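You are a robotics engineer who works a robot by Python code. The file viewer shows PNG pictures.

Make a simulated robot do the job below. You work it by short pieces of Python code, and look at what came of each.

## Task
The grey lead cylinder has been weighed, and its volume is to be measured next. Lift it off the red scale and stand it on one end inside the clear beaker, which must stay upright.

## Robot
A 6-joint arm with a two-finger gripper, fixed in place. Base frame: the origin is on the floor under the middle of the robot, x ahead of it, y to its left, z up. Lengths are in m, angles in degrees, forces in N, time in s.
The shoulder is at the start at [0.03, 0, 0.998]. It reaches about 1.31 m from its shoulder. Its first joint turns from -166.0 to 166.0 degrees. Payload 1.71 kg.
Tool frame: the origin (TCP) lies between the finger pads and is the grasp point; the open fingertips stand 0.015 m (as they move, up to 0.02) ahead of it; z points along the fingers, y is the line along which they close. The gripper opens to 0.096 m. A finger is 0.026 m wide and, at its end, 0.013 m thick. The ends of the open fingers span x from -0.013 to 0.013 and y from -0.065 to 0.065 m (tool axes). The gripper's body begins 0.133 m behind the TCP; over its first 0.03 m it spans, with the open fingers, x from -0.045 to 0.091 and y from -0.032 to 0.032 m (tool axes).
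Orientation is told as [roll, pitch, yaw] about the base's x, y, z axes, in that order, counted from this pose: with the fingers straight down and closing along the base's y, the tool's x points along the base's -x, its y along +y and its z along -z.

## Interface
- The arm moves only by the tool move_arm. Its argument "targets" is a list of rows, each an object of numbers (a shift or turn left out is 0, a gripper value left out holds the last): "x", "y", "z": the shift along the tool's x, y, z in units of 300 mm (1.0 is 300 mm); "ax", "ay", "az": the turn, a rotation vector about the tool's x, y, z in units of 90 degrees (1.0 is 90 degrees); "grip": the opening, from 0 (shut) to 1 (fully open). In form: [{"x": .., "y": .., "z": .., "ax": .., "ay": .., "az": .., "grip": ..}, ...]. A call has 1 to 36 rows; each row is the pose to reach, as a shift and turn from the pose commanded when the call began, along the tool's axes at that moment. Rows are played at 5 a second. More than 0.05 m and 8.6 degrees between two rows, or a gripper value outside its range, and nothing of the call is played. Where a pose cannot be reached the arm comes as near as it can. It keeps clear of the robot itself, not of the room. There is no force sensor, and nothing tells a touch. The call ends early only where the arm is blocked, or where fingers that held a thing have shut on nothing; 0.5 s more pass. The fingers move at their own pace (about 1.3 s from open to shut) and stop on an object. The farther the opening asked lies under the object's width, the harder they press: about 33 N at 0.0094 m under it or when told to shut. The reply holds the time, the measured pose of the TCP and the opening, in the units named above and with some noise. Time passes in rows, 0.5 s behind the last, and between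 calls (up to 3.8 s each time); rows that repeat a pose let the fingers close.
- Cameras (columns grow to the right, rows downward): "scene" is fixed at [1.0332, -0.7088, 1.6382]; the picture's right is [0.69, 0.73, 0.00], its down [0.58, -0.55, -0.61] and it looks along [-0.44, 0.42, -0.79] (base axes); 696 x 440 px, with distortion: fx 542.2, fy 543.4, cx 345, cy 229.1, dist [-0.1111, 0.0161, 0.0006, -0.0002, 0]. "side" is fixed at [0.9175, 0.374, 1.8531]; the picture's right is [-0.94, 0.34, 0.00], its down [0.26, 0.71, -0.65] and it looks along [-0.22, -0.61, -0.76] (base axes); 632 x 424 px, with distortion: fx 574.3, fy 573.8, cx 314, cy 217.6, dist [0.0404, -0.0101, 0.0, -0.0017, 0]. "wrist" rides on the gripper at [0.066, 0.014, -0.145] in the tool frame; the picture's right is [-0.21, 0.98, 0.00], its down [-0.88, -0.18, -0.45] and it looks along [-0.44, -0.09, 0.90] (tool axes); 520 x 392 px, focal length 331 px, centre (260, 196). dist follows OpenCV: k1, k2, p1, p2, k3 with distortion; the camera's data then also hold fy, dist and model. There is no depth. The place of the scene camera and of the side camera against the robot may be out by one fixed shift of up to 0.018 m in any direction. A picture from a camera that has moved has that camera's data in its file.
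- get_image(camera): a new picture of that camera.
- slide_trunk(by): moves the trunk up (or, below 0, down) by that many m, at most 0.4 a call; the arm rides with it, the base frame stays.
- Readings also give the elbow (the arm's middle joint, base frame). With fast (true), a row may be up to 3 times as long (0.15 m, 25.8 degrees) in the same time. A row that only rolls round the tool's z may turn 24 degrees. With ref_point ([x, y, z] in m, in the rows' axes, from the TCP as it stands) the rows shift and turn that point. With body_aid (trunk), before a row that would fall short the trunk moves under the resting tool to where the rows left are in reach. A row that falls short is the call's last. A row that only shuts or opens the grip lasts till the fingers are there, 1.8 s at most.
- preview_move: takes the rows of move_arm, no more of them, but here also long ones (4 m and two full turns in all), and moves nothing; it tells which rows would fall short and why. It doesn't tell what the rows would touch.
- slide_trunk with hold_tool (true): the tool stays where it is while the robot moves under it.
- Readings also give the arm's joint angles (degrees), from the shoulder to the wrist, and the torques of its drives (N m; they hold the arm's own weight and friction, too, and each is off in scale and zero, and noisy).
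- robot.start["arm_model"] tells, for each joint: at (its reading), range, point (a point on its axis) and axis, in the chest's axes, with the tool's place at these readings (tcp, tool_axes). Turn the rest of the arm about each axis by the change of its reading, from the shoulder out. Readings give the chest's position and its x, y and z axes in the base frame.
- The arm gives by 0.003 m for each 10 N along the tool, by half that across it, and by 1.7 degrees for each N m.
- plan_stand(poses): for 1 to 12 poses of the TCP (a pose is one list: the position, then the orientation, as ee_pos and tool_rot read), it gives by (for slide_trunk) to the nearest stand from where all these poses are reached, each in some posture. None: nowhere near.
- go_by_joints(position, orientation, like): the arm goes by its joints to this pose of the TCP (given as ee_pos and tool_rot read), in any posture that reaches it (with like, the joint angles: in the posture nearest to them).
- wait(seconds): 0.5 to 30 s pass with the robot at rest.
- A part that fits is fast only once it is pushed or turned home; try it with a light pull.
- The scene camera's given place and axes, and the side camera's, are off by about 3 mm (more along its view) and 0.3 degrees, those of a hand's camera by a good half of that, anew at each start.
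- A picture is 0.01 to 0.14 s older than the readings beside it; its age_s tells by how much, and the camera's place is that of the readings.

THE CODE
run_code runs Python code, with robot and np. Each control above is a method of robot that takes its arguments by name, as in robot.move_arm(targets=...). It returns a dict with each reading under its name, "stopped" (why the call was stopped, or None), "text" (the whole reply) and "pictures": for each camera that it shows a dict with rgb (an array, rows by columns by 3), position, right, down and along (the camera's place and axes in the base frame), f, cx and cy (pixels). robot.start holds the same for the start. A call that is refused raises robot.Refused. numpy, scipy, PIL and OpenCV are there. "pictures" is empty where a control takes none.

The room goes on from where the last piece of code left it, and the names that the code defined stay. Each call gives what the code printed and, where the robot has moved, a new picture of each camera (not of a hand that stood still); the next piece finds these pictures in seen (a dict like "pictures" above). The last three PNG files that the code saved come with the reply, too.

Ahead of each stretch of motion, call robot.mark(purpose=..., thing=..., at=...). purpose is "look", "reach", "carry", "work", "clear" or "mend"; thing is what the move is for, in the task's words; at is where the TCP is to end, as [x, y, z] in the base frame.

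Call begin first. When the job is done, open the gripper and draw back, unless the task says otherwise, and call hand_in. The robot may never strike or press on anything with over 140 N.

Request:
begin()

```text
The code runs in /workdir/runs/start0.
time: 0.0
ee_pos: [0.3435, -0.517, 1.0846]
tool_rot: [-0.1, 0.0, -0.1]
gripper_width: 0.096
joint angles: [60.5, 6.8, 0.0, 109.3, 0.7, 89.5, -60.5]
joint torques: [0.86, -25.75, 0.17, -16.53, 0.04, 0.27, -0.01]
elbow: [0.0579, -0.052, 1.4964]
trunk travel left (down, up): [-0.165, 0.225]
chest position: [0.0156, -0.0009, 0.9976]
chest axes: [[0.9999, 0.0002, -0.0156], [-0.0002, 1.0, 0.0], [0.0156, 0.0, 0.9999]]
at 0 s; pictures: scene, wrist, side
```

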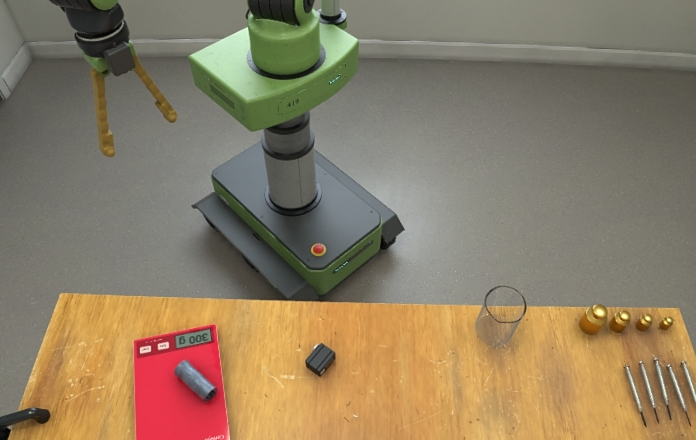

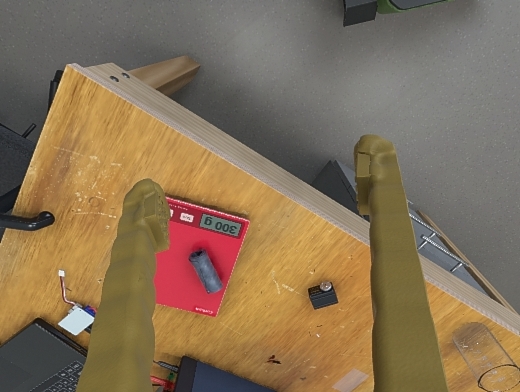

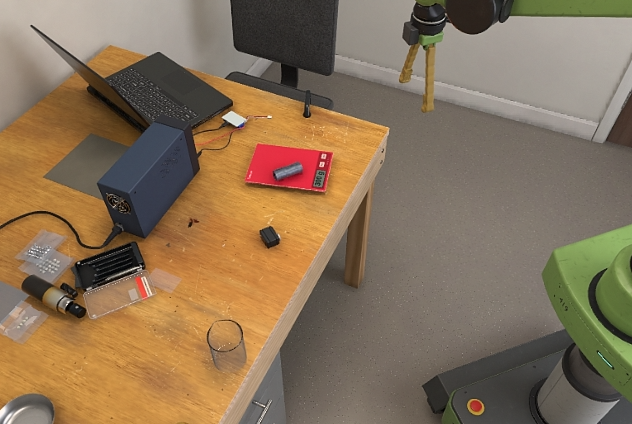

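```python
import cv2, json
from PIL import Image
print(robot.start.keys())
print(robot.start['arm_model'])
P=robot.start['pictures']
for k,v in P.items():
    print(k,{a:(b if a!='rgb' else b.shape) for a,b in v.items()})
def crop(img,x0,y0,x1,y1,s,name=None):
    c=cv2.resize(img[y0:y1,x0:x1],None,fx=s,fy=s,interpolation=cv2.INTER_CUBIC)
    if name: Image.fromarray(c).save(name)
    return c
crop(P['scene']['rgb'],120,310,250,440,7,'a.png');
crop(P['side']['rgb'],230,125,350,215,8,'b.png');
crop(P['wrist']['rgb'],140,185,270,325,7,'c.png');
```

```text
dict_keys(['stopped', 'text', 'time', 'ee_pos', 'tool_rot', 'gripper_width', 'joint angles', 'joint torques', 'elbow', 'trunk travel left (down, up)', 'chest position', 'chest axes', 'pictures', 'arm_model'])
{'at': [60.5, 6.76, 0.0, 109.3, 0.69, 89.53, -60.5], 'range': [[-164.0, 164.0], [-52.0, 84.0], [0.0, 0.0], [28.0, 167.0], [-164.0, 164.0], [-115.0, 115.0], [-172.0, 172.0]], 'point': [[0.0172, 0.0, -0.1773], [0.0145, 0.0, 0.0006], [0.0208, -0.0153, 0.1495], [0.0357, -0.0511, 0.4968], [0.2522, -0.4296, 0.3478], [0.3014, -0.5166, 0.3486], [0.3034, -0.5167, 0.2836]], 'axis': [[0.0156, 0.0, -0.9999], [0.0, 0.0, 0.0], [0.0, 0.0, 0.0], [0.0, 0.0, 0.0], [0.4924, -0.8703, 0.0077], [0.87, 0.4924, 0.0256], [0.0301, -0.0013, -0.9996]], 'slides': [False, False, False, False, False, False, False], 'tcp': [0.309, -0.5169, 0.0967], 'tool_axes': [[-0.9995, 0.0, -0.0301], [0.0, 1.0, -0.0013], [0.0301, -0.0013, -0.9996]]}
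scene {'position': array([ 1.0332, -0.7088,  1.6382]), 'right': array([0.6863, 0.7273, 0.    ]), 'down': array([ 0.578 , -0.5454, -0.607 ]), 'along': array([-0.4415,  0.4166, -0.7947]), 'f': 542.2, 'cx': 345.0, 'cy': 229.1, 'fy': 543.4, 'dist': array([-0.1111,  0.0161,  0.0006, -0.0002,  0.    ]), 'model': 'radial', 'age_s': 0.041, 'rgb': (440, 696, 3)}
wrist {'position': array([ 0.2779, -0.5023,  1.2293]), 'right': array([ 0.206 ,  0.9785, -0.0011]), 'down': array([ 0.8771, -0.1842,  0.4435]), 'along': array([ 0.4339, -0.0923, -0.8962]), 'f': 331.3, 'cx': 260.0, 'cy': 196.0, 'age_s': 0.039, 'rgb': (392, 520, 3)}
side {'position': array([0.9175, 0.374 , 1.8531]), 'right': array([-0.9399,  0.3414,  0.    ]), 'down': array([ 0.2585,  0.7116, -0.6533]), 'along': array([-0.223 , -0.614 , -0.7571]), 'f': 574.3, 'cx': 314.0, 'cy': 217.6, 'fy': 573.8, 'dist': array([ 0.0404, -0.0101,  0.    , -0.0017,  0.    ]), 'model': 'radial', 'age_s': 0.054, 'rgb': (424, 632, 3)}
at 0 s; pictures: a.png, b.png, c.png
```

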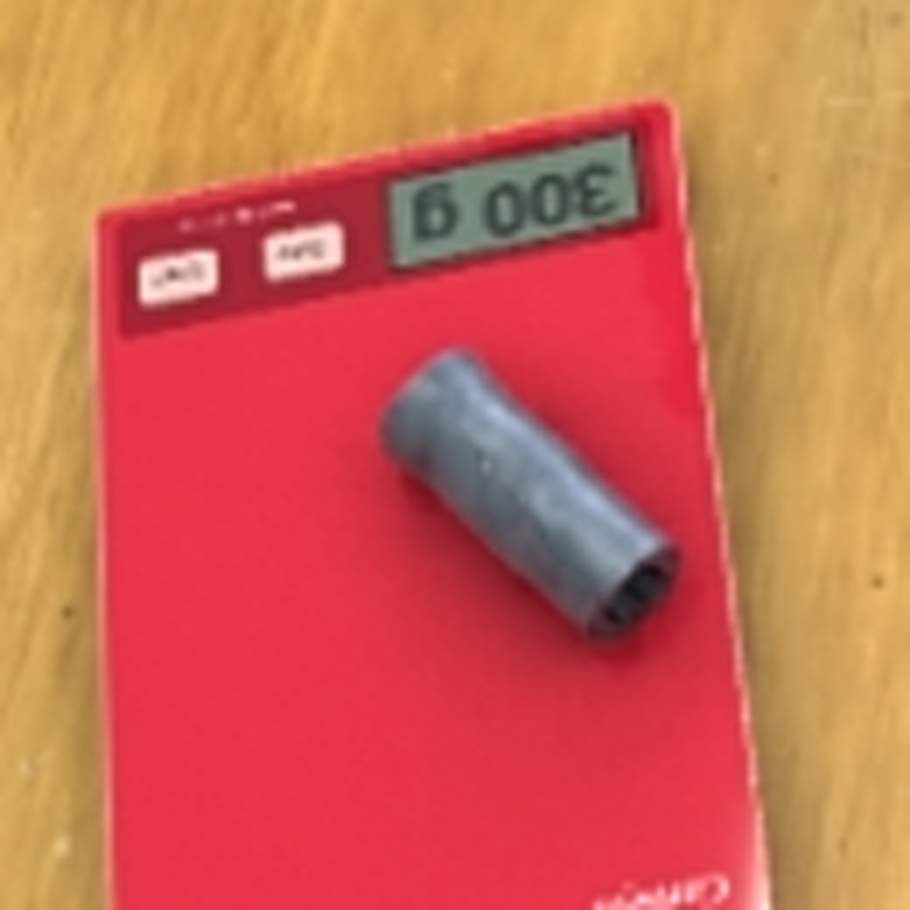

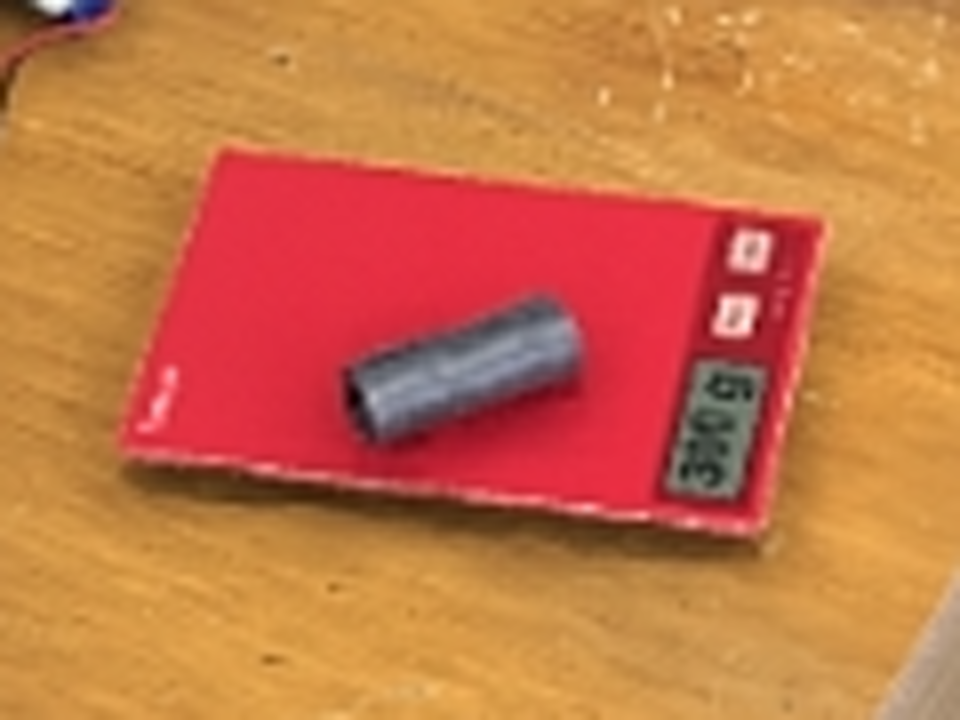

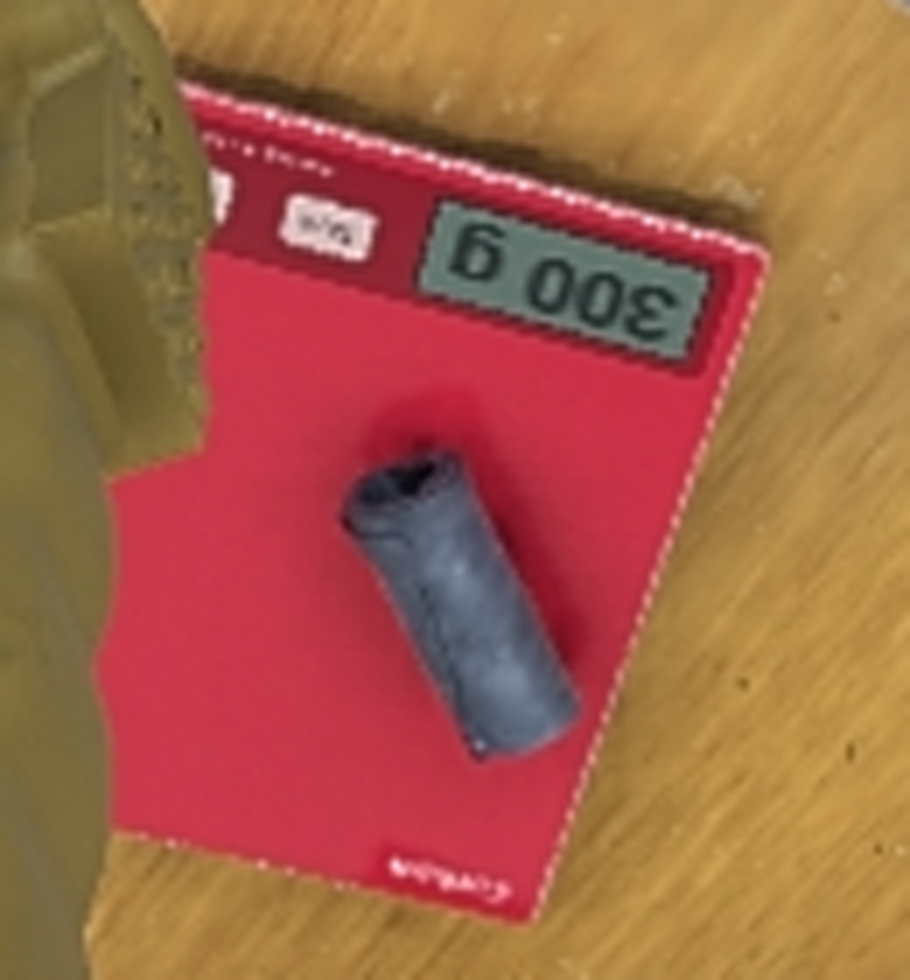

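```python
crop(P['scene']['rgb'],460,275,545,360,10,'a.png');
crop(P['side']['rgb'],190,305,265,385,11,'b.png');
crop(P['wrist']['rgb'],435,307,520,392,10,'c.png');
print(robot.start['text'])
```

```text
time: 0.0
ee_pos: [0.3435, -0.517, 1.0846]
tool_rot: [-0.1, 0.0, -0.1]
gripper_width: 0.096
joint angles: [60.5, 6.8, 0.0, 109.3, 0.7, 89.5, -60.5]
joint torques: [0.86, -25.75, 0.17, -16.53, 0.04, 0.27, -0.01]
elbow: [0.0579, -0.052, 1.4964]
trunk travel left (down, up): [-0.165, 0.225]
chest position: [0.0156, -0.0009, 0.9976]
chest axes: [[0.9999, 0.0002, -0.0156], [-0.0002, 1.0, 0.0], [0.0156, 0.0, 0.9999]]
at 0 s; pictures: a.png, b.png, c.png
```

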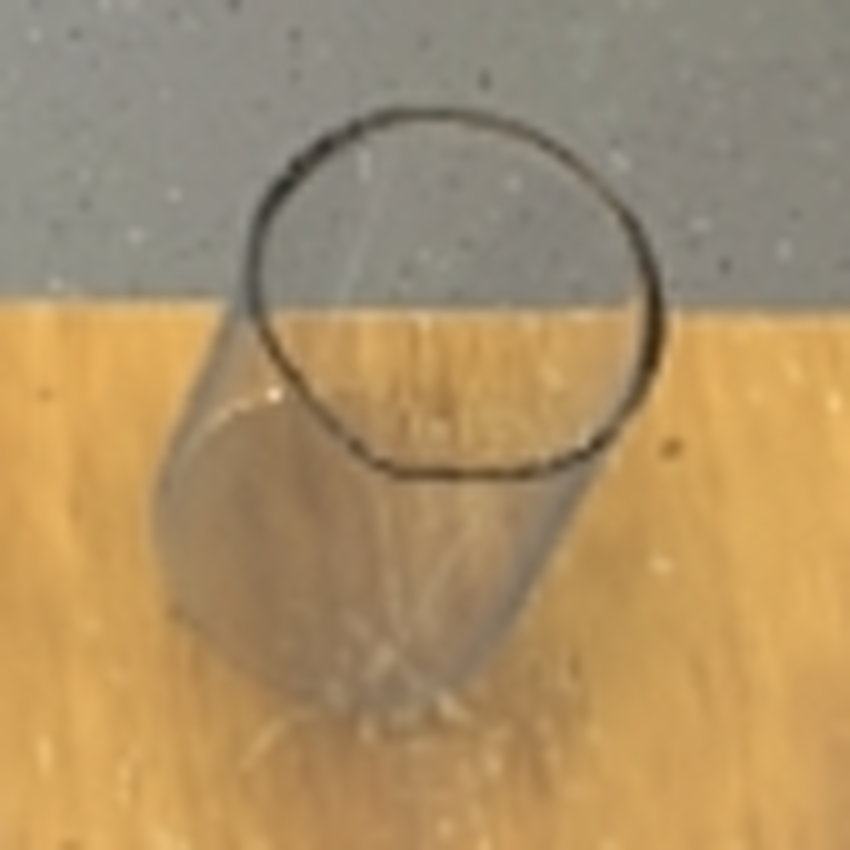

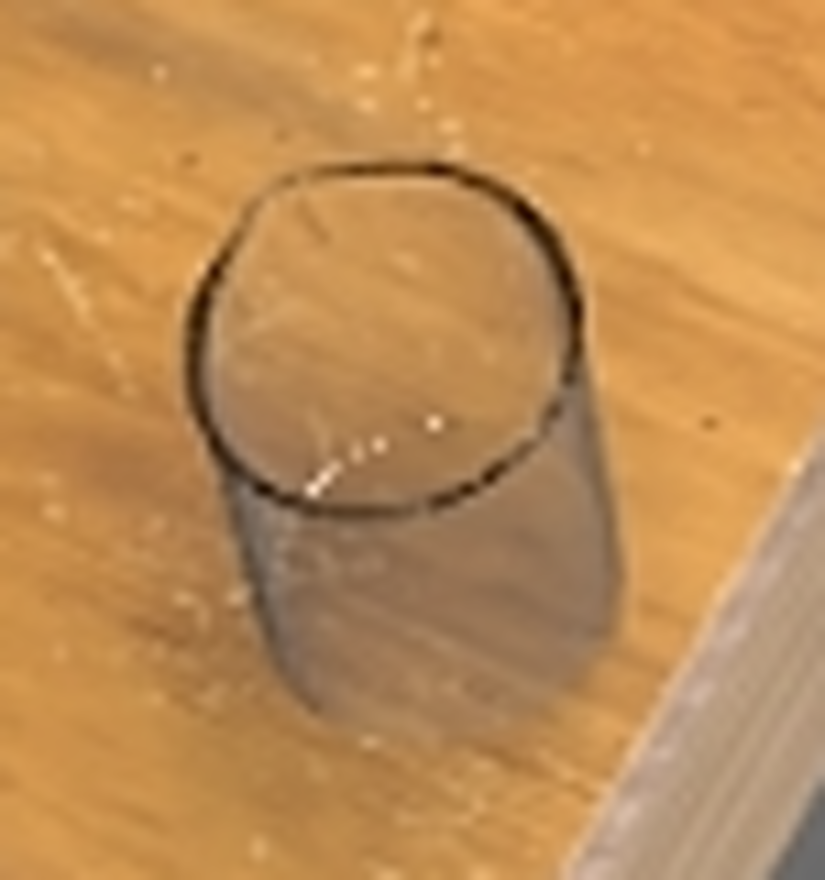

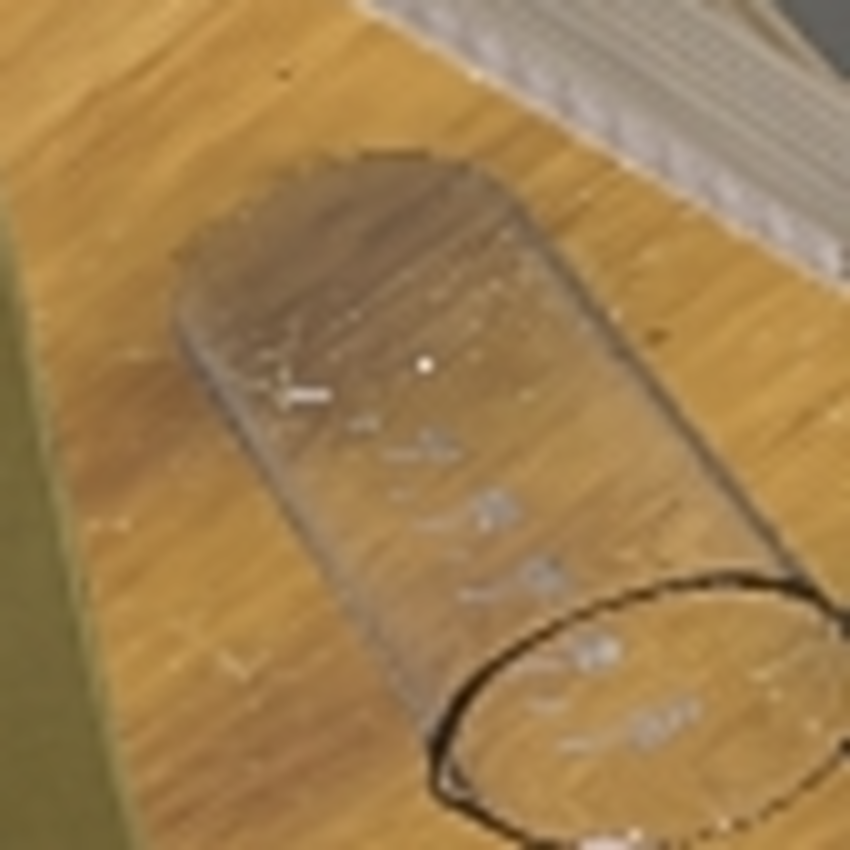

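```python
from scipy.optimize import least_squares
from scipy.spatial.transform import Rotation as Rot
np.set_printoptions(precision=4,suppress=True,linewidth=150)
def KD(c):
    K=np.array([[c['f'],0,c['cx']],[0,c.get('fy',c['f']),c['cy']],[0,0,1.]])
    return K,np.array(c.get('dist',np.zeros(5)),float)
def Rc(c): return np.array([c['right'],c['down'],c['along']])
def ray(c,uv):
    K,D=KD(c)
    p=cv2.undistortPoints(np.array([[uv]],float),K,D)[0,0]
    d=Rc(c).T@np.array([p[0],p[1],1]); return np.array(c['position']),d/np.linalg.norm(d)
def proj(c,X):
    K,D=KD(c); X=np.atleast_2d(X)
    Xc=(X-c['position'])@Rc(c).T
    return cv2.projectPoints(Xc.astype(float),np.zeros(3),np.zeros(3),K,D)[0][:,0]
def tri(obs):
    A=np.zeros((3,3));b=np.zeros(3)
    for c,uv in obs:
        o,d=ray(c,uv);M=np.eye(3)-np.outer(d,d);A+=M;b+=M@o
    X=np.linalg.solve(A,b)
    return X,[np.round(proj(c,X)[0]-uv,1) for c,uv in obs]
def onz(c,uv,z):
    o,d=ray(c,uv);return o+d*(z-o[2])/d[2]
S,D_,W=P['scene'],P['side'],P['wrist']
s1=lambda u,v:np.array([120+u/7,310+v/7]); d1=lambda u,v:np.array([230+u/8,125+v/8]); w1=lambda u,v:np.array([140+u/7,185+v/7])
s2=lambda u,v:np.array([460+u/10,275+v/10]); d2=lambda u,v:np.array([190+u/11,305+v/11]); w2=lambda u,v:np.array([435+u/10,307+v/10])
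pts={
'cornerA':(s1(672,97),d1(762,530),w1(768,250)),
'cornerB':(s1(97,213),d1(828,218),None),
'cornerC':(None,d1(118,452),w1(532,924)),
'tare':(s1(304,252),d1(736,316),w1(328,229)),
'unit':(s1(178,276),d1(750,250),None),
'lcd1':(s1(632,131),d1(738,500),w1(712,270)),
'lcd2':(s1(640,218),d1(666,492),w1(688,362)),
'lcd3':(s1(394,270),d1(699,360),w1(418,290)),
'lcd4':(s1(390,182),d1(768,367),w1(442,200)),
'cyl':(s1(530,495),d1(462,368),w1(462,603)),
'dot':(s2(671,447),d2(710,423),w2(657,336)),
'rim':(s2(455,295),d2(385,342),w2(665,720)),
}
for k,v in pts.items():
    obs=[(c,uv) for c,uv in zip((S,D_,W),v) if uv is not None]
    print(k,*tri(obs))
    if v[0] is not None and v[1] is not None: print('    fixed only',*tri(obs[:2]))
```

```text
cornerA [ 0.543  -0.5729  0.7714] [array([-3.6, -0.3]), array([-0.1,  1.6]), array([1.6, 1.7])]
    fixed only [ 0.5472 -0.57    0.778 ] [array([-1.7, -1.6]), array([-1.2,  1.1])]
cornerB [ 0.475  -0.6974  0.7796] [array([-1.9, -1.7]), array([-1.2,  1.2])]
    fixed only [ 0.475  -0.6974  0.7796] [array([-1.9, -1.7]), array([-1.2,  1.2])]
cornerC [ 0.7277 -0.6811  0.7744] [array([-0.2, -0.2]), array([ 0.2, -0.3])]
tare [ 0.516  -0.668   0.7729] [array([-4.1, -0.1]), array([0. , 1.3]), array([2.4, 1.5])]
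    fixed only [ 0.5208 -0.6637  0.7797] [array([-1.6, -1.5]), array([-1.1,  1. ])]
unit [ 0.5055 -0.6909  0.7808] [array([-1.6, -1.5]), array([-1.,  1.])]
    fixed only [ 0.5055 -0.6909  0.7808] [array([-1.6, -1.5]), array([-1.,  1.])]
lcd1 [ 0.5453 -0.5866  0.7728] [array([-3.6, -0.1]), array([0.2, 1.6]), array([1.6, 2. ])]
    fixed only [ 0.55   -0.5834  0.7803] [array([-1.5, -1.4]), array([-1. ,  0.9])]
lcd2 [ 0.567  -0.5981  0.7735] [array([-3.1, -0.4]), array([-0.2,  1.5]), array([1.1, 1.4])]
    fixed only [ 0.5703 -0.5957  0.7791] [array([-1.5, -1.4]), array([-1.1,  0.9])]
lcd3 [ 0.5355 -0.6531  0.7726] [array([-3.8, -0.3]), array([-0.2,  1.3]), array([2.1, 1.2])]
    fixed only [ 0.5394 -0.6494  0.7784] [array([-1.7, -1.6]), array([-1.1,  1. ])]
lcd4 [ 0.5145 -0.6411  0.7728] [array([-4. , -0.1]), array([0.1, 1.5]), array([2.2, 1.8])]
    fixed only [ 0.5195 -0.637   0.7801] [array([-1.6, -1.5]), array([-1.1,  1. ])]
cyl [ 0.6148 -0.6628  0.7865] [array([-4.2,  0. ]), array([-0.2,  1.3]), array([2.2, 1.3])]
    fixed only [ 0.6186 -0.6585  0.7933] [array([-1.7, -1.6]), array([-1.1,  0.9])]
dot [ 0.8794 -0.1811  0.8061] [array([-24.9, -17.9]), array([-18.2,  14.9]), array([-2.7,  7.7])]
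    fixed only [ 0.8857 -0.1871  0.8221] [array([-22. , -18.1]), array([-22.9,   9.5])]
rim [ 0.892  -0.2077  0.8537] [array([-0.3, -2.6]), array([-0.9,  1. ]), array([-2.6, -0.2])]
    fixed only [ 0.8923 -0.21    0.8514] [array([-1.3, -0.9]), array([-1.2,  0.6])]
at 0 s; pictures: none, as the robot has not moved
```

```python
def avg(cam,n=8):
    ims=[];
    for i in range(n):
        r=robot.get_image(camera=cam); c=r['pictures'][cam]; ims.append(c['rgb'].astype(float))
    c=dict(c); c['rgb']=np.clip(np.mean(ims,0)+.5,0,255).astype(np.uint8); return c,r
S0,r=avg('scene');D0,r=avg('side');W0,r=avg('wrist')
print(r['text'])
print({a:b for a,b in W0.items() if a!='rgb'})
crop(S0['rgb'],50,0,200,170,6,'a.png');
crop(D0['rgb'],380,0,480,125,8,'b.png');
crop(W0['rgb'],60,110,460,392,3,'c.png');
```

```text
taken
{'position': array([ 0.2779, -0.5023,  1.2293]), 'right': array([ 0.206 ,  0.9785, -0.0011]), 'down': array([ 0.8771, -0.1842,  0.4435]), 'along': array([ 0.4339, -0.0923, -0.8962]), 'f': 331.3, 'cx': 260.0, 'cy': 196.0, 'age_s': 0.039}
at 0 s; pictures: a.png, b.png, c.png
```

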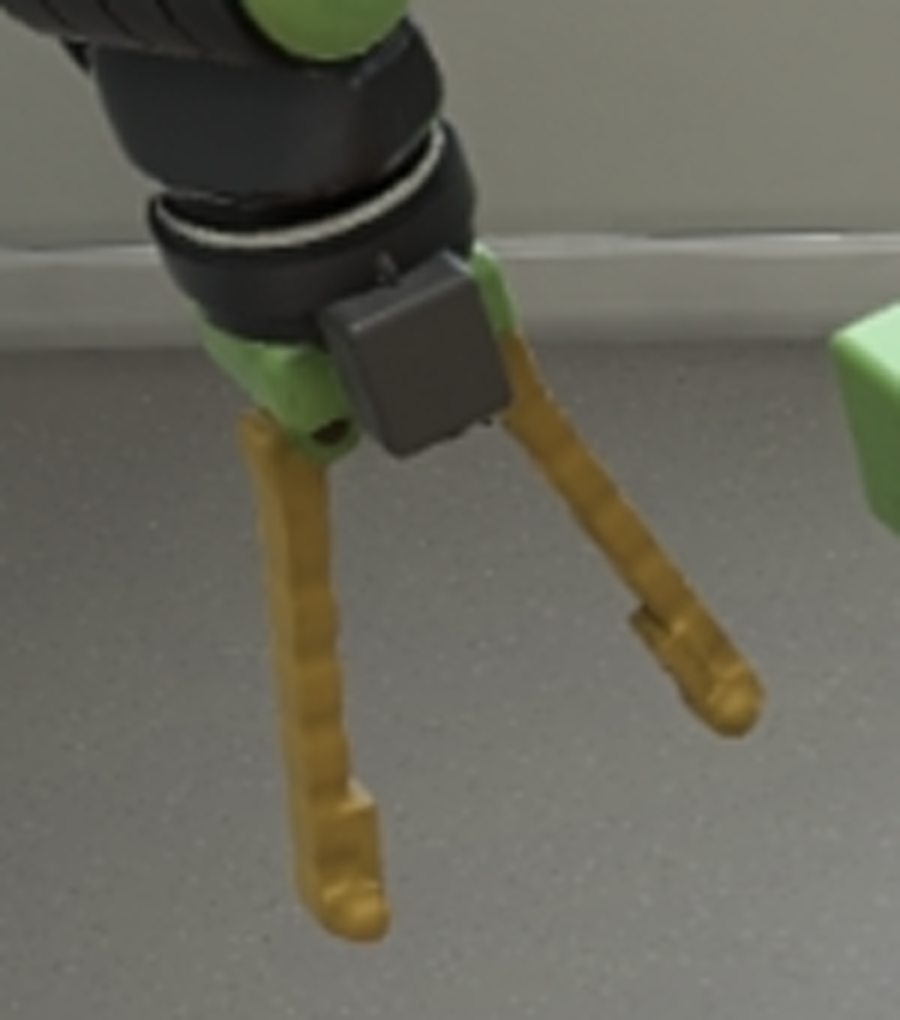

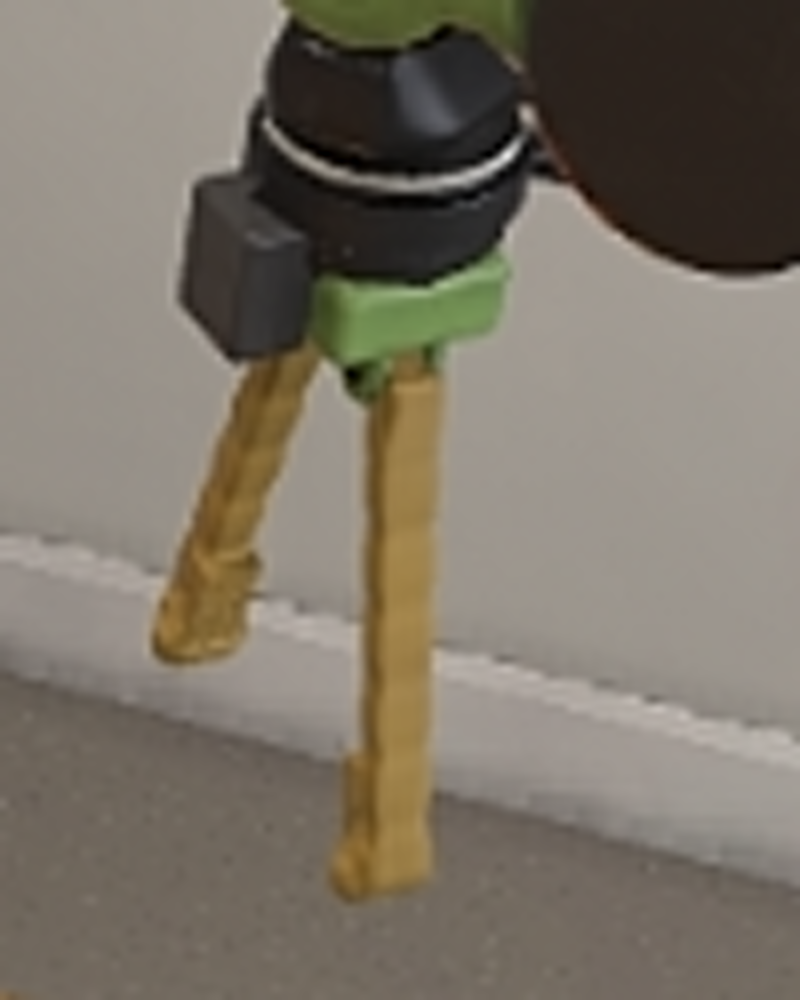

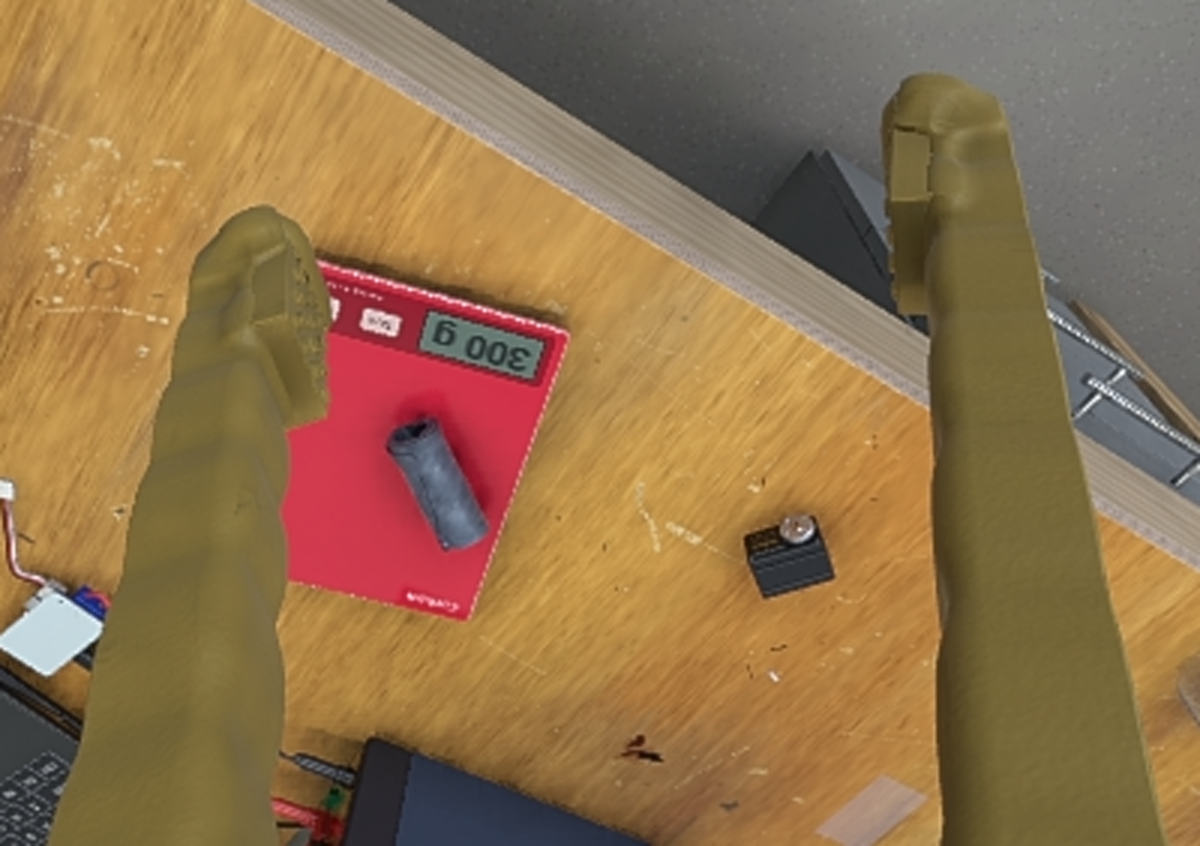

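```python
s3=lambda u,v:np.array([50+u/6,0+v/6]); d3=lambda u,v:np.array([380+u/8,v/8])
tcp0=np.array(robot.start['ee_pos'])
for k,(a,b) in {'box t-y':((352,328),(195,178)),'box t+y':((470,275),(250,240)),'box b-y':((400,458),(180,300)),'box b+y':((510,405),(235,360)),
  'tip-y':((355,925),(198,648)),'tip+y':((732,718),(385,885)),'ring':((298,165),(397,118))}.items():
    X,e=tri([(S,s3(*a)),(D_,d3(*b))]);print(k,X-tcp0,e)
crop(S0['rgb'],0,270,696,440,2,'a.png');
crop(D0['rgb'],0,0,632,424,2,'b.png');
crop(W0['rgb'],0,0,520,392,2.5,'c.png');
```

```text
box t-y [ 0.0592 -0.0127  0.1612] [array([-1.9, -2.2]), array([-0.9,  1.7])]
box t+y [0.0583 0.0158 0.1602] [array([-2. , -2.4]), array([-1. ,  1.8])]
box b-y [ 0.059  -0.0129  0.1275] [array([-2. , -2.3]), array([-1. ,  1.7])]
box b+y [0.0575 0.0149 0.1265] [array([-2.1, -2.5]), array([-1.1,  1.9])]
tip-y [ 0.0151 -0.0553 -0.0171] [array([-2.3, -2.4]), array([-1.3,  1.9])]
tip+y [ 0.0152  0.0577 -0.017 ] [array([-2.5, -2.7]), array([-1.7,  2.2])]
ring [0.0141 0.0015 0.175 ] [array([-2.1, -2.5]), array([-1.,  2.])]
at 0 s; pictures: a.png, b.png, c.png
```

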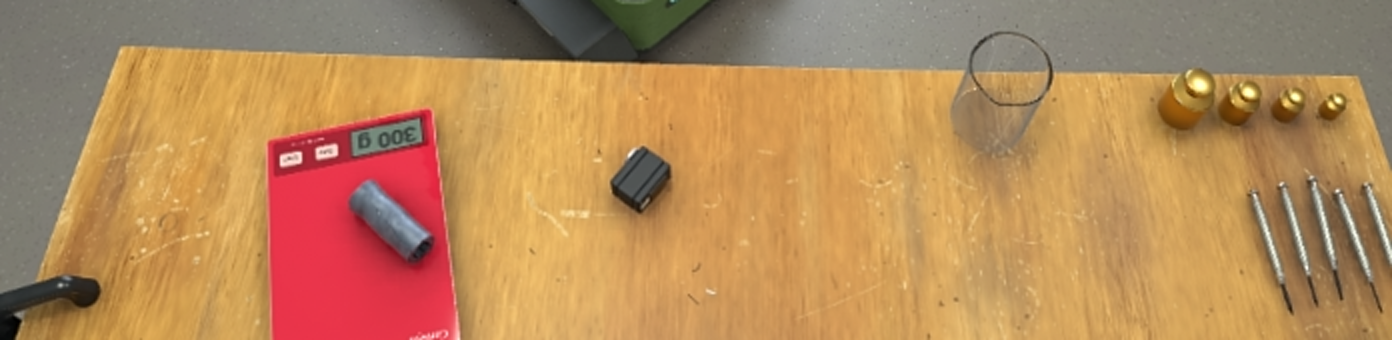

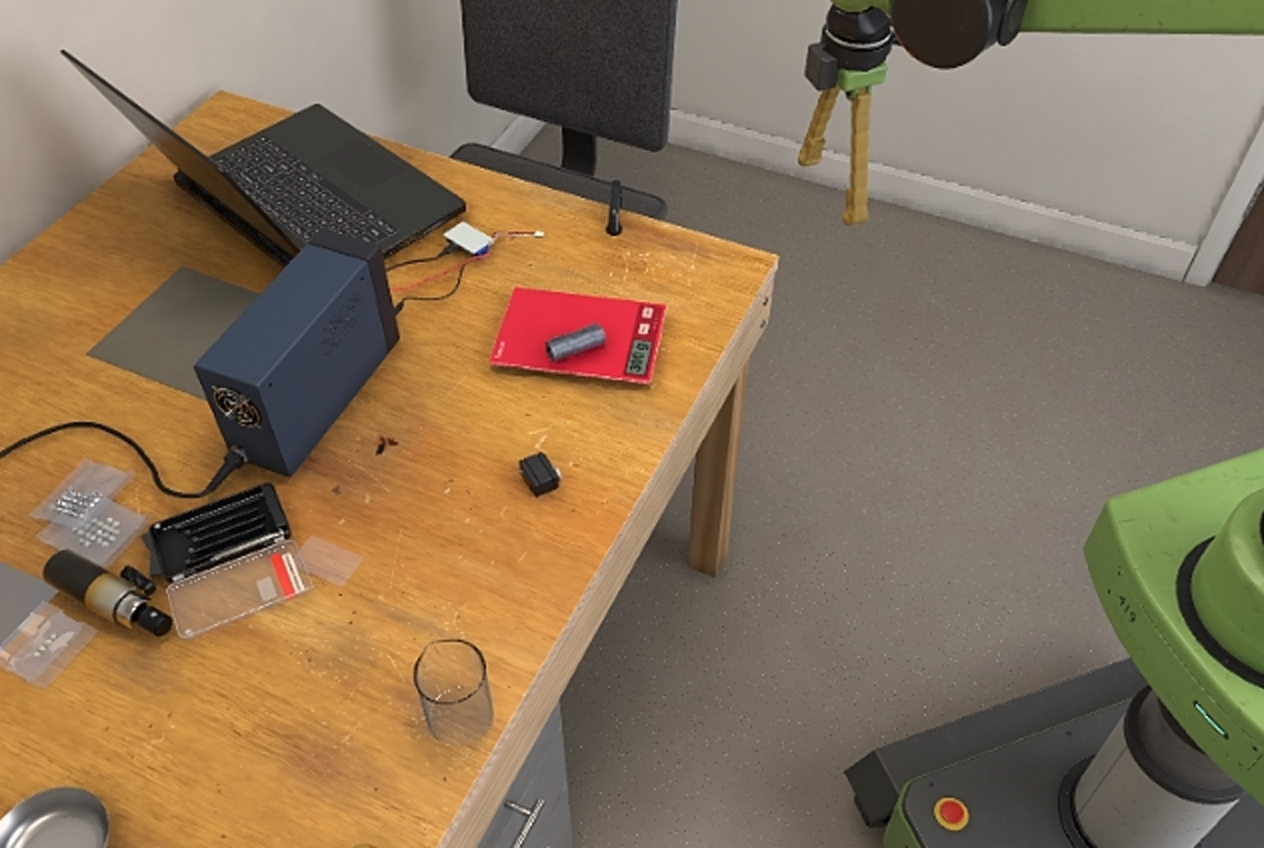

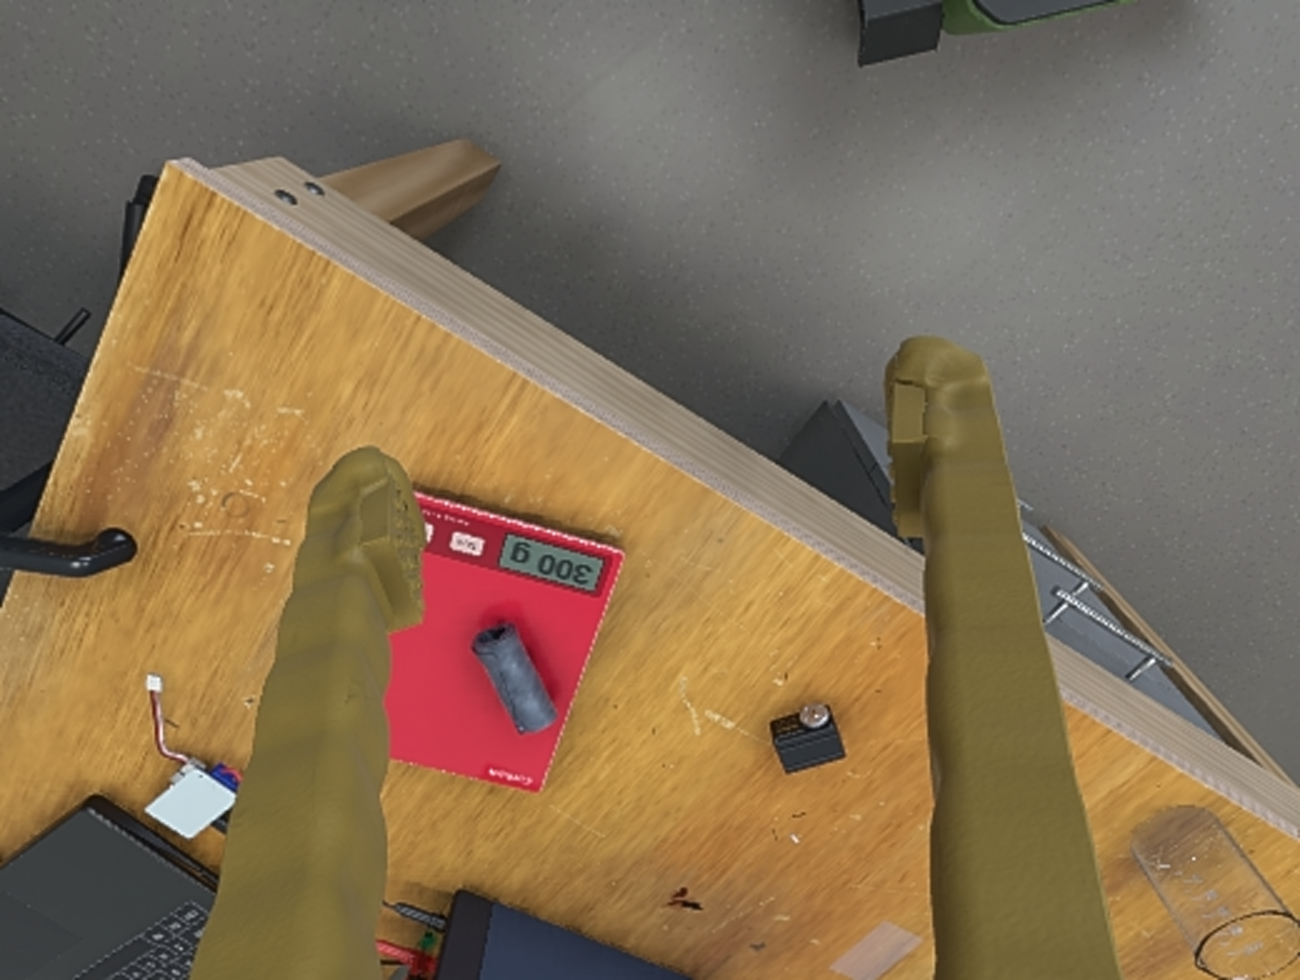

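```python
def adj(c,p):
    c=dict(c);R=Rot.from_rotvec(p[3:6]).as_matrix()
    c['position']=np.array(c['position'])+p[:3]
    for k in('right','down','along'): c[k]=R@np.array(c[k])
    return c
def ortho(c,z,x0,x1,y0,y1,res):
    xs=np.arange(x0,x1,res);ys=np.arange(y0,y1,res)
    XX,YY=np.meshgrid(xs,ys,indexing='ij')
    uv=proj(c,np.c_[XX.ravel(),YY.ravel(),np.full(XX.size,z)]).reshape(XX.shape+(2,)).astype(np.float32)-.5
    return cv2.remap(c['rgb'],uv[...,0],uv[...,1],cv2.INTER_CUBIC)
obsl=[]  # (kind, {cam:uv})
for k,v in pts.items():
    if k in('dot','rim','cyl'):continue
    obsl.append(('scale',{n:uv for n,uv in zip('SDW',v) if uv is not None}))
obsl.append(('table',{'S':np.array([121/2,270+46/2]),'D':np.array([778/2,256/2]),'W':np.array([167/2.5,161/2.5])}))
obsl.append(('table',{'S':np.array([711/2,270+292/2]),'W':np.array([60+773/3,110+676/3])}))
known=[(tcp0+[0,-.0565,-.012],{'S':s3(355,925),'D':d3(198,648)},[.001,.002,.004]),(tcp0+[0,.0565,-.012],{'S':s3(732,718),'D':d3(385,885)},[.001,.002,.004]),
 (tcp0+[.045,-.014,.133],{'S':s3(400,458),'D':d3(180,300)},[.001,.001,.003]),(tcp0+[.045,.014,.133],{'S':s3(510,405),'D':d3(235,360)},[.001,.001,.003])]
def BA(obsl,known,extra={}):
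    base={'S':S0,'D':D0,'W':W0}
    X0=[tri([(base[n],uv) for n,uv in o.items()])[0] for _,o in obsl]
    def cams(p):
        sh=np.r_[p[:3],0,0,0]
        return {'S':adj(S0,p[3:9]+sh),'D':adj(D0,p[9:15]+sh),'W':adj(W0,p[15:21])}
    sig=np.r_[[.012]*3,([.0025]*3+[.004]*3)*2,[.0012]*3,[.0025]*3]
    N=len(obsl);M=len(known)
    def f(p):
        C=cams(p);r=[p[:21]/sig]
        xy=p[23:23+2*N].reshape(-1,2);z=np.array([p[21] if k=='table' else p[22] for k,_ in obsl])
        X=np.r_[np.c_[xy,z],p[23+2*N:].reshape(-1,3)]
        oo=[o for _,o in obsl]+[k[1] for k in known]
        for n in 'SDW':
            idx=[i for i,o in enumerate(oo) if n in o]
            r.append(((proj(C[n],X[idx])-np.array([oo[i][n] for i in idx]))/.4).ravel())
        for j,k in enumerate(known): r.append((X[N+j]-k[0])/k[2])
        return np.concatenate(r)
    p0=np.r_[np.zeros(21),.755,.775,np.array(X0)[:,:2].ravel(),np.array([k[0] for k in known]).ravel()]
    s=least_squares(f,p0,loss='soft_l1',x_scale=.01)
    print('shift',s.x[:3],'\nS',s.x[3:9],'\nD',s.x[9:15],'\nW',s.x[15:21],'\nz',s.x[21:23],'rms',np.sqrt(np.mean(s.fun**2)))
    return cams(s.x),s.x
C,pb=BA(obsl,known)
zt,zs=pb[21:23]
O={n:ortho(C[n],zt,.3,1.1,-.95,-.1,.001) for n in 'SDW'}
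for n,fn in zip('SDW','abc'): Image.fromarray(O[n]).save(fn+'.png')
```

```text
shift [-0.0081 -0.0019  0.0073] 
S [-0.001  -0.0006  0.0014  0.0006  0.006   0.0016] 
D [ 0.0007  0.0005 -0.001   0.0013 -0.001  -0.004 ] 
W [ 0.0002  0.0003 -0.0003  0.0004  0.0022  0.0021] 
z [0.7676 0.7832] rms 0.557403098035478
at 0 s; pictures: a.png, b.png, c.png
```

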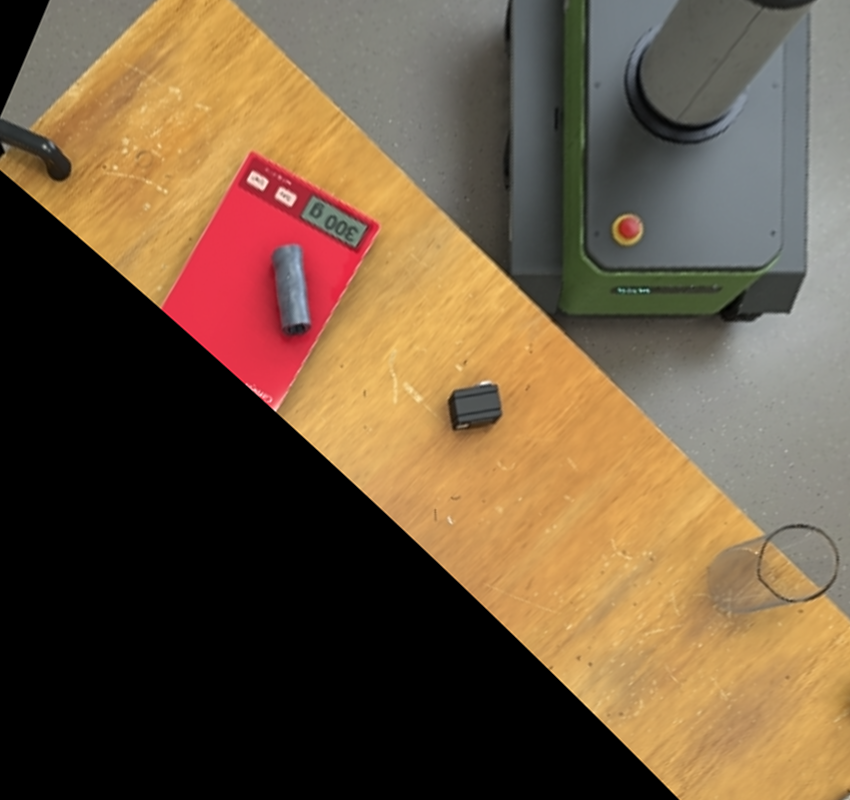

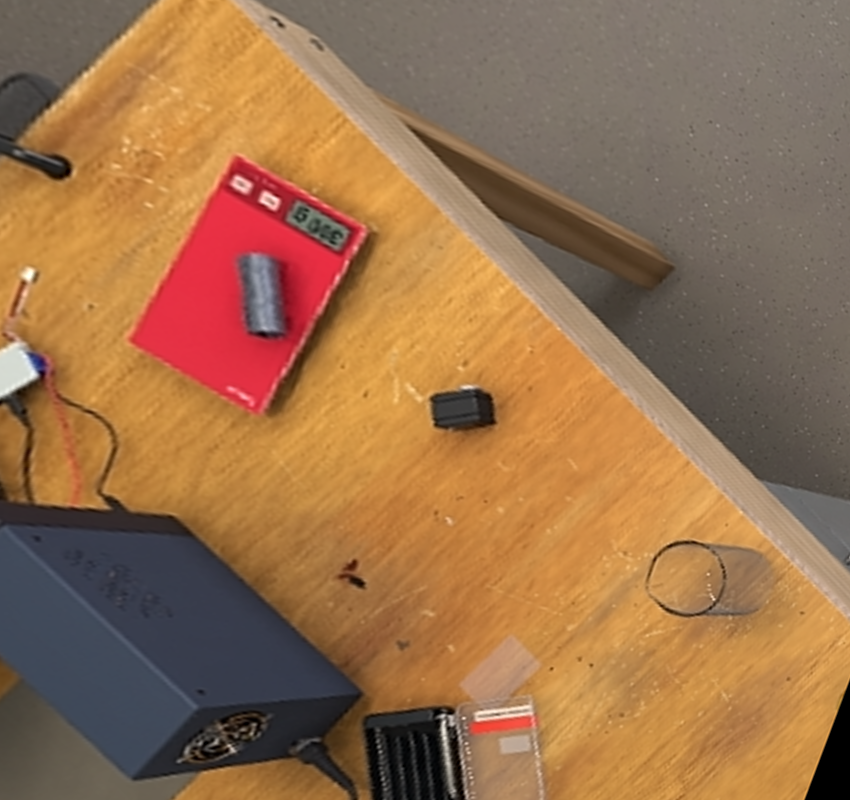

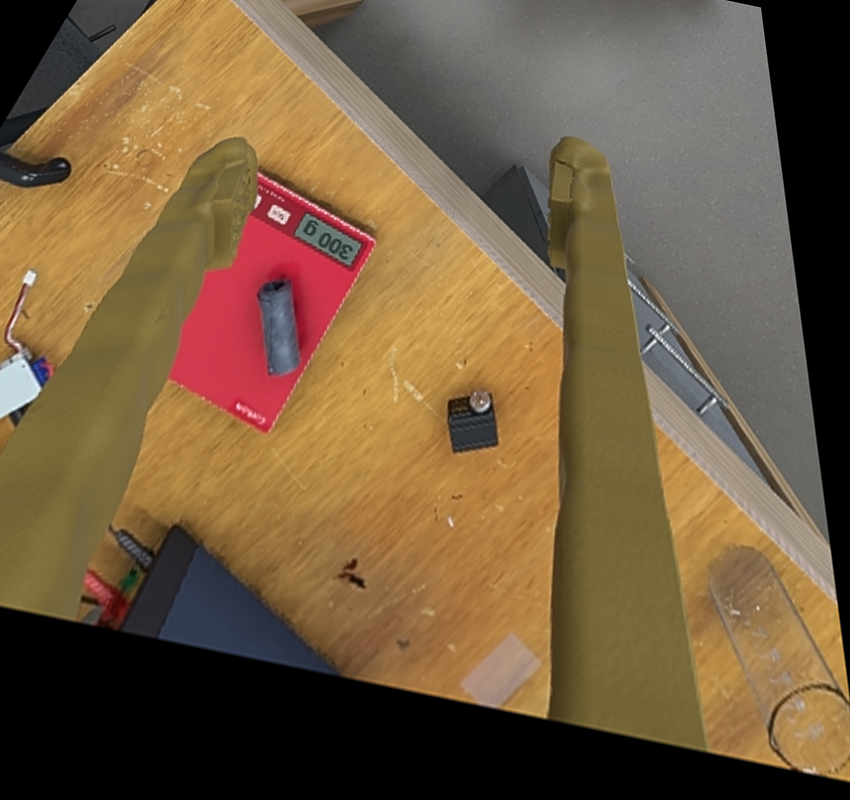

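```python
def hp(im):
    g=im.astype(np.float32)@np.array([.3,.4,.3],np.float32)
    return cv2.GaussianBlur(g,(0,0),1.3)-cv2.GaussianBlur(g,(0,0),7)
H={n:hp(O[n]) for n in O}
def match(A,B,u,v,h=18,m=7):
    t=A[v-h:v+h+1,u-h:u+h+1];s=B[v-h-m:v+h+m+1,u-h-m:u+h+m+1]
    r=cv2.matchTemplate(s,t,cv2.TM_CCOEFF_NORMED);_,mx,_,(i,j)=cv2.minMaxLoc(r)
    if i in(0,2*m) or j in(0,2*m): return None,0
    di=.5*(r[j,i-1]-r[j,i+1])/(r[j,i-1]-2*r[j,i]+r[j,i+1]);dj=.5*(r[j-1,i]-r[j+1,i])/(r[j-1,i]-2*r[j,i]+r[j+1,i])
    return np.array([i+di-m,j+dj-m]),mx
cand=[((175,100),'SDW'),((130,155),'SDW'),((135,190),'SDW'),((400,385),'SDW'),((460,360),'SDW'),((447,512),'SDW'),((505,470),'SDW'),((352,575),'DW'),((410,630),'DW'),((630,555),'SD'),((575,660),'SD'),((660,640),'SD'),((720,690),'SD'),((570,480),'SD'),((490,585),'SDW'),((800,650),'SD')]
obs2=list(obsl)
for (u,v),ns in cand:
    o={ns[0]:proj(C[ns[0]],[.3+v*.001,-.95+u*.001,zt])[0]}
    for n in ns[1:]:
        d,q=match(H[ns[0]],H[n],u,v); print((u,v),n,d,round(q,2))
        if q>.6:o[n]=proj(C[n],[.3+(v+d[1])*.001,-.95+(u+d[0])*.001,zt])[0]
    if len(o)>1:obs2.append(('table',o))
C,pb=BA(obs2,known);zt,zs=pb[21:23]
print(pb[-12:].reshape(4,3)-tcp0)
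for z in (.86,.865,.87):
    pass
X,e=tri([(C['S'],s2(455,295)),(C['D'],d2(385,342)),(C['W'],w2(665,720))]);print(X,e)
ims=[ortho(C[n],X[2],X[0]-.05,X[0]+.05,X[1]-.05,X[1]+.05,.0002)[:500,:500] for n in 'SDW']
ims2=[ortho(C[n],zt,X[0]-.05,X[0]+.05,X[1]-.05,X[1]+.05,.0002)[:500,:500] for n in 'SDW']
for im in ims+ims2: cv2.circle(im,(250,250),175,(0,255,0),1)
Image.fromarray(np.vstack([np.hstack(ims),np.hstack(ims2)])).save('a.png')
Xc,e=tri([(C[n],uv) for n,uv in zip('SDW',pts['cyl'])]);print(Xc,e)
ims=[ortho(C[n],Xc[2],Xc[0]-.05,Xc[0]+.05,Xc[1]-.05,Xc[1]+.05,.0002)[:500,:500] for n in 'SDW']
Image.fromarray(np.hstack(ims)).save('b.png')
```

```text
(175, 100) D [ 1.2644 -0.2239] 0.91
(175, 100) W [ 0.6154 -0.849 ] 0.98
(130, 155) D [ 0.834  -0.7473] 0.9
(130, 155) W [ 0.5299 -1.0893] 0.97
(135, 190) D [ 1.029  -0.8105] 0.9
(135, 190) W [ 0.538 -1.133] 0.97
(400, 385) D [1.0883 0.2148] 0.97
(400, 385) W [ 0.3197 -1.724 ] 0.98
(460, 360) D [1.0729 0.7467] 0.92
(460, 360) W [ 0.3723 -1.54  ] 0.95
(447, 512) D [0.0858 0.8725] 0.83
(447, 512) W [0.2184 0.2091] 0.79
(505, 470) D [1.0576 0.6833] 0.94
(505, 470) W [ 0.5429 -1.2981] 0.81
(352, 575) W [-0.1827 -0.7567] 0.98
(410, 630) W [ 0.2629 -0.7314] 0.98
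(630, 555) D [0.7835 1.1553] 0.82
(575, 660) D [0.792  0.9939] 0.47
(660, 640) D [1.1584 1.2034] 0.97
(720, 690) D [1.1996 1.4006] 0.96
(570, 480) D [1.1369 0.9367] 0.99
(490, 585) D [ 2.1688 -0.248 ] 0.17
(490, 585) W None 0
(800, 650) D [0.9061 1.8321] 0.98
shift [-0.0094 -0.002   0.0086] 
S [-0.0008 -0.0007  0.0018 -0.0002  0.0039  0.001 ] 
D [ 0.0004  0.0006 -0.0013  0.0025 -0.0008 -0.0022] 
W [ 0.0004  0.0003 -0.0003  0.0006  0.0038  0.0014] 
z [0.7654 0.782 ] rms 0.46719286279935124
[[ 0.0002 -0.0567 -0.0119]
 [ 0.0003  0.0571 -0.0123]
 [ 0.0449 -0.0142  0.1342]
 [ 0.0441  0.0139  0.1335]]
[ 0.8802 -0.2087  0.858 ] [array([ 0.4, -0.6]), array([0.1, 0. ]), array([-0.9, -0.2])]
[ 0.6036 -0.661   0.7946] [array([-0.4,  0. ]), array([0. , 0.2]), array([0.1, 0.3])]
at 0 s; pictures: a.png, b.png
```

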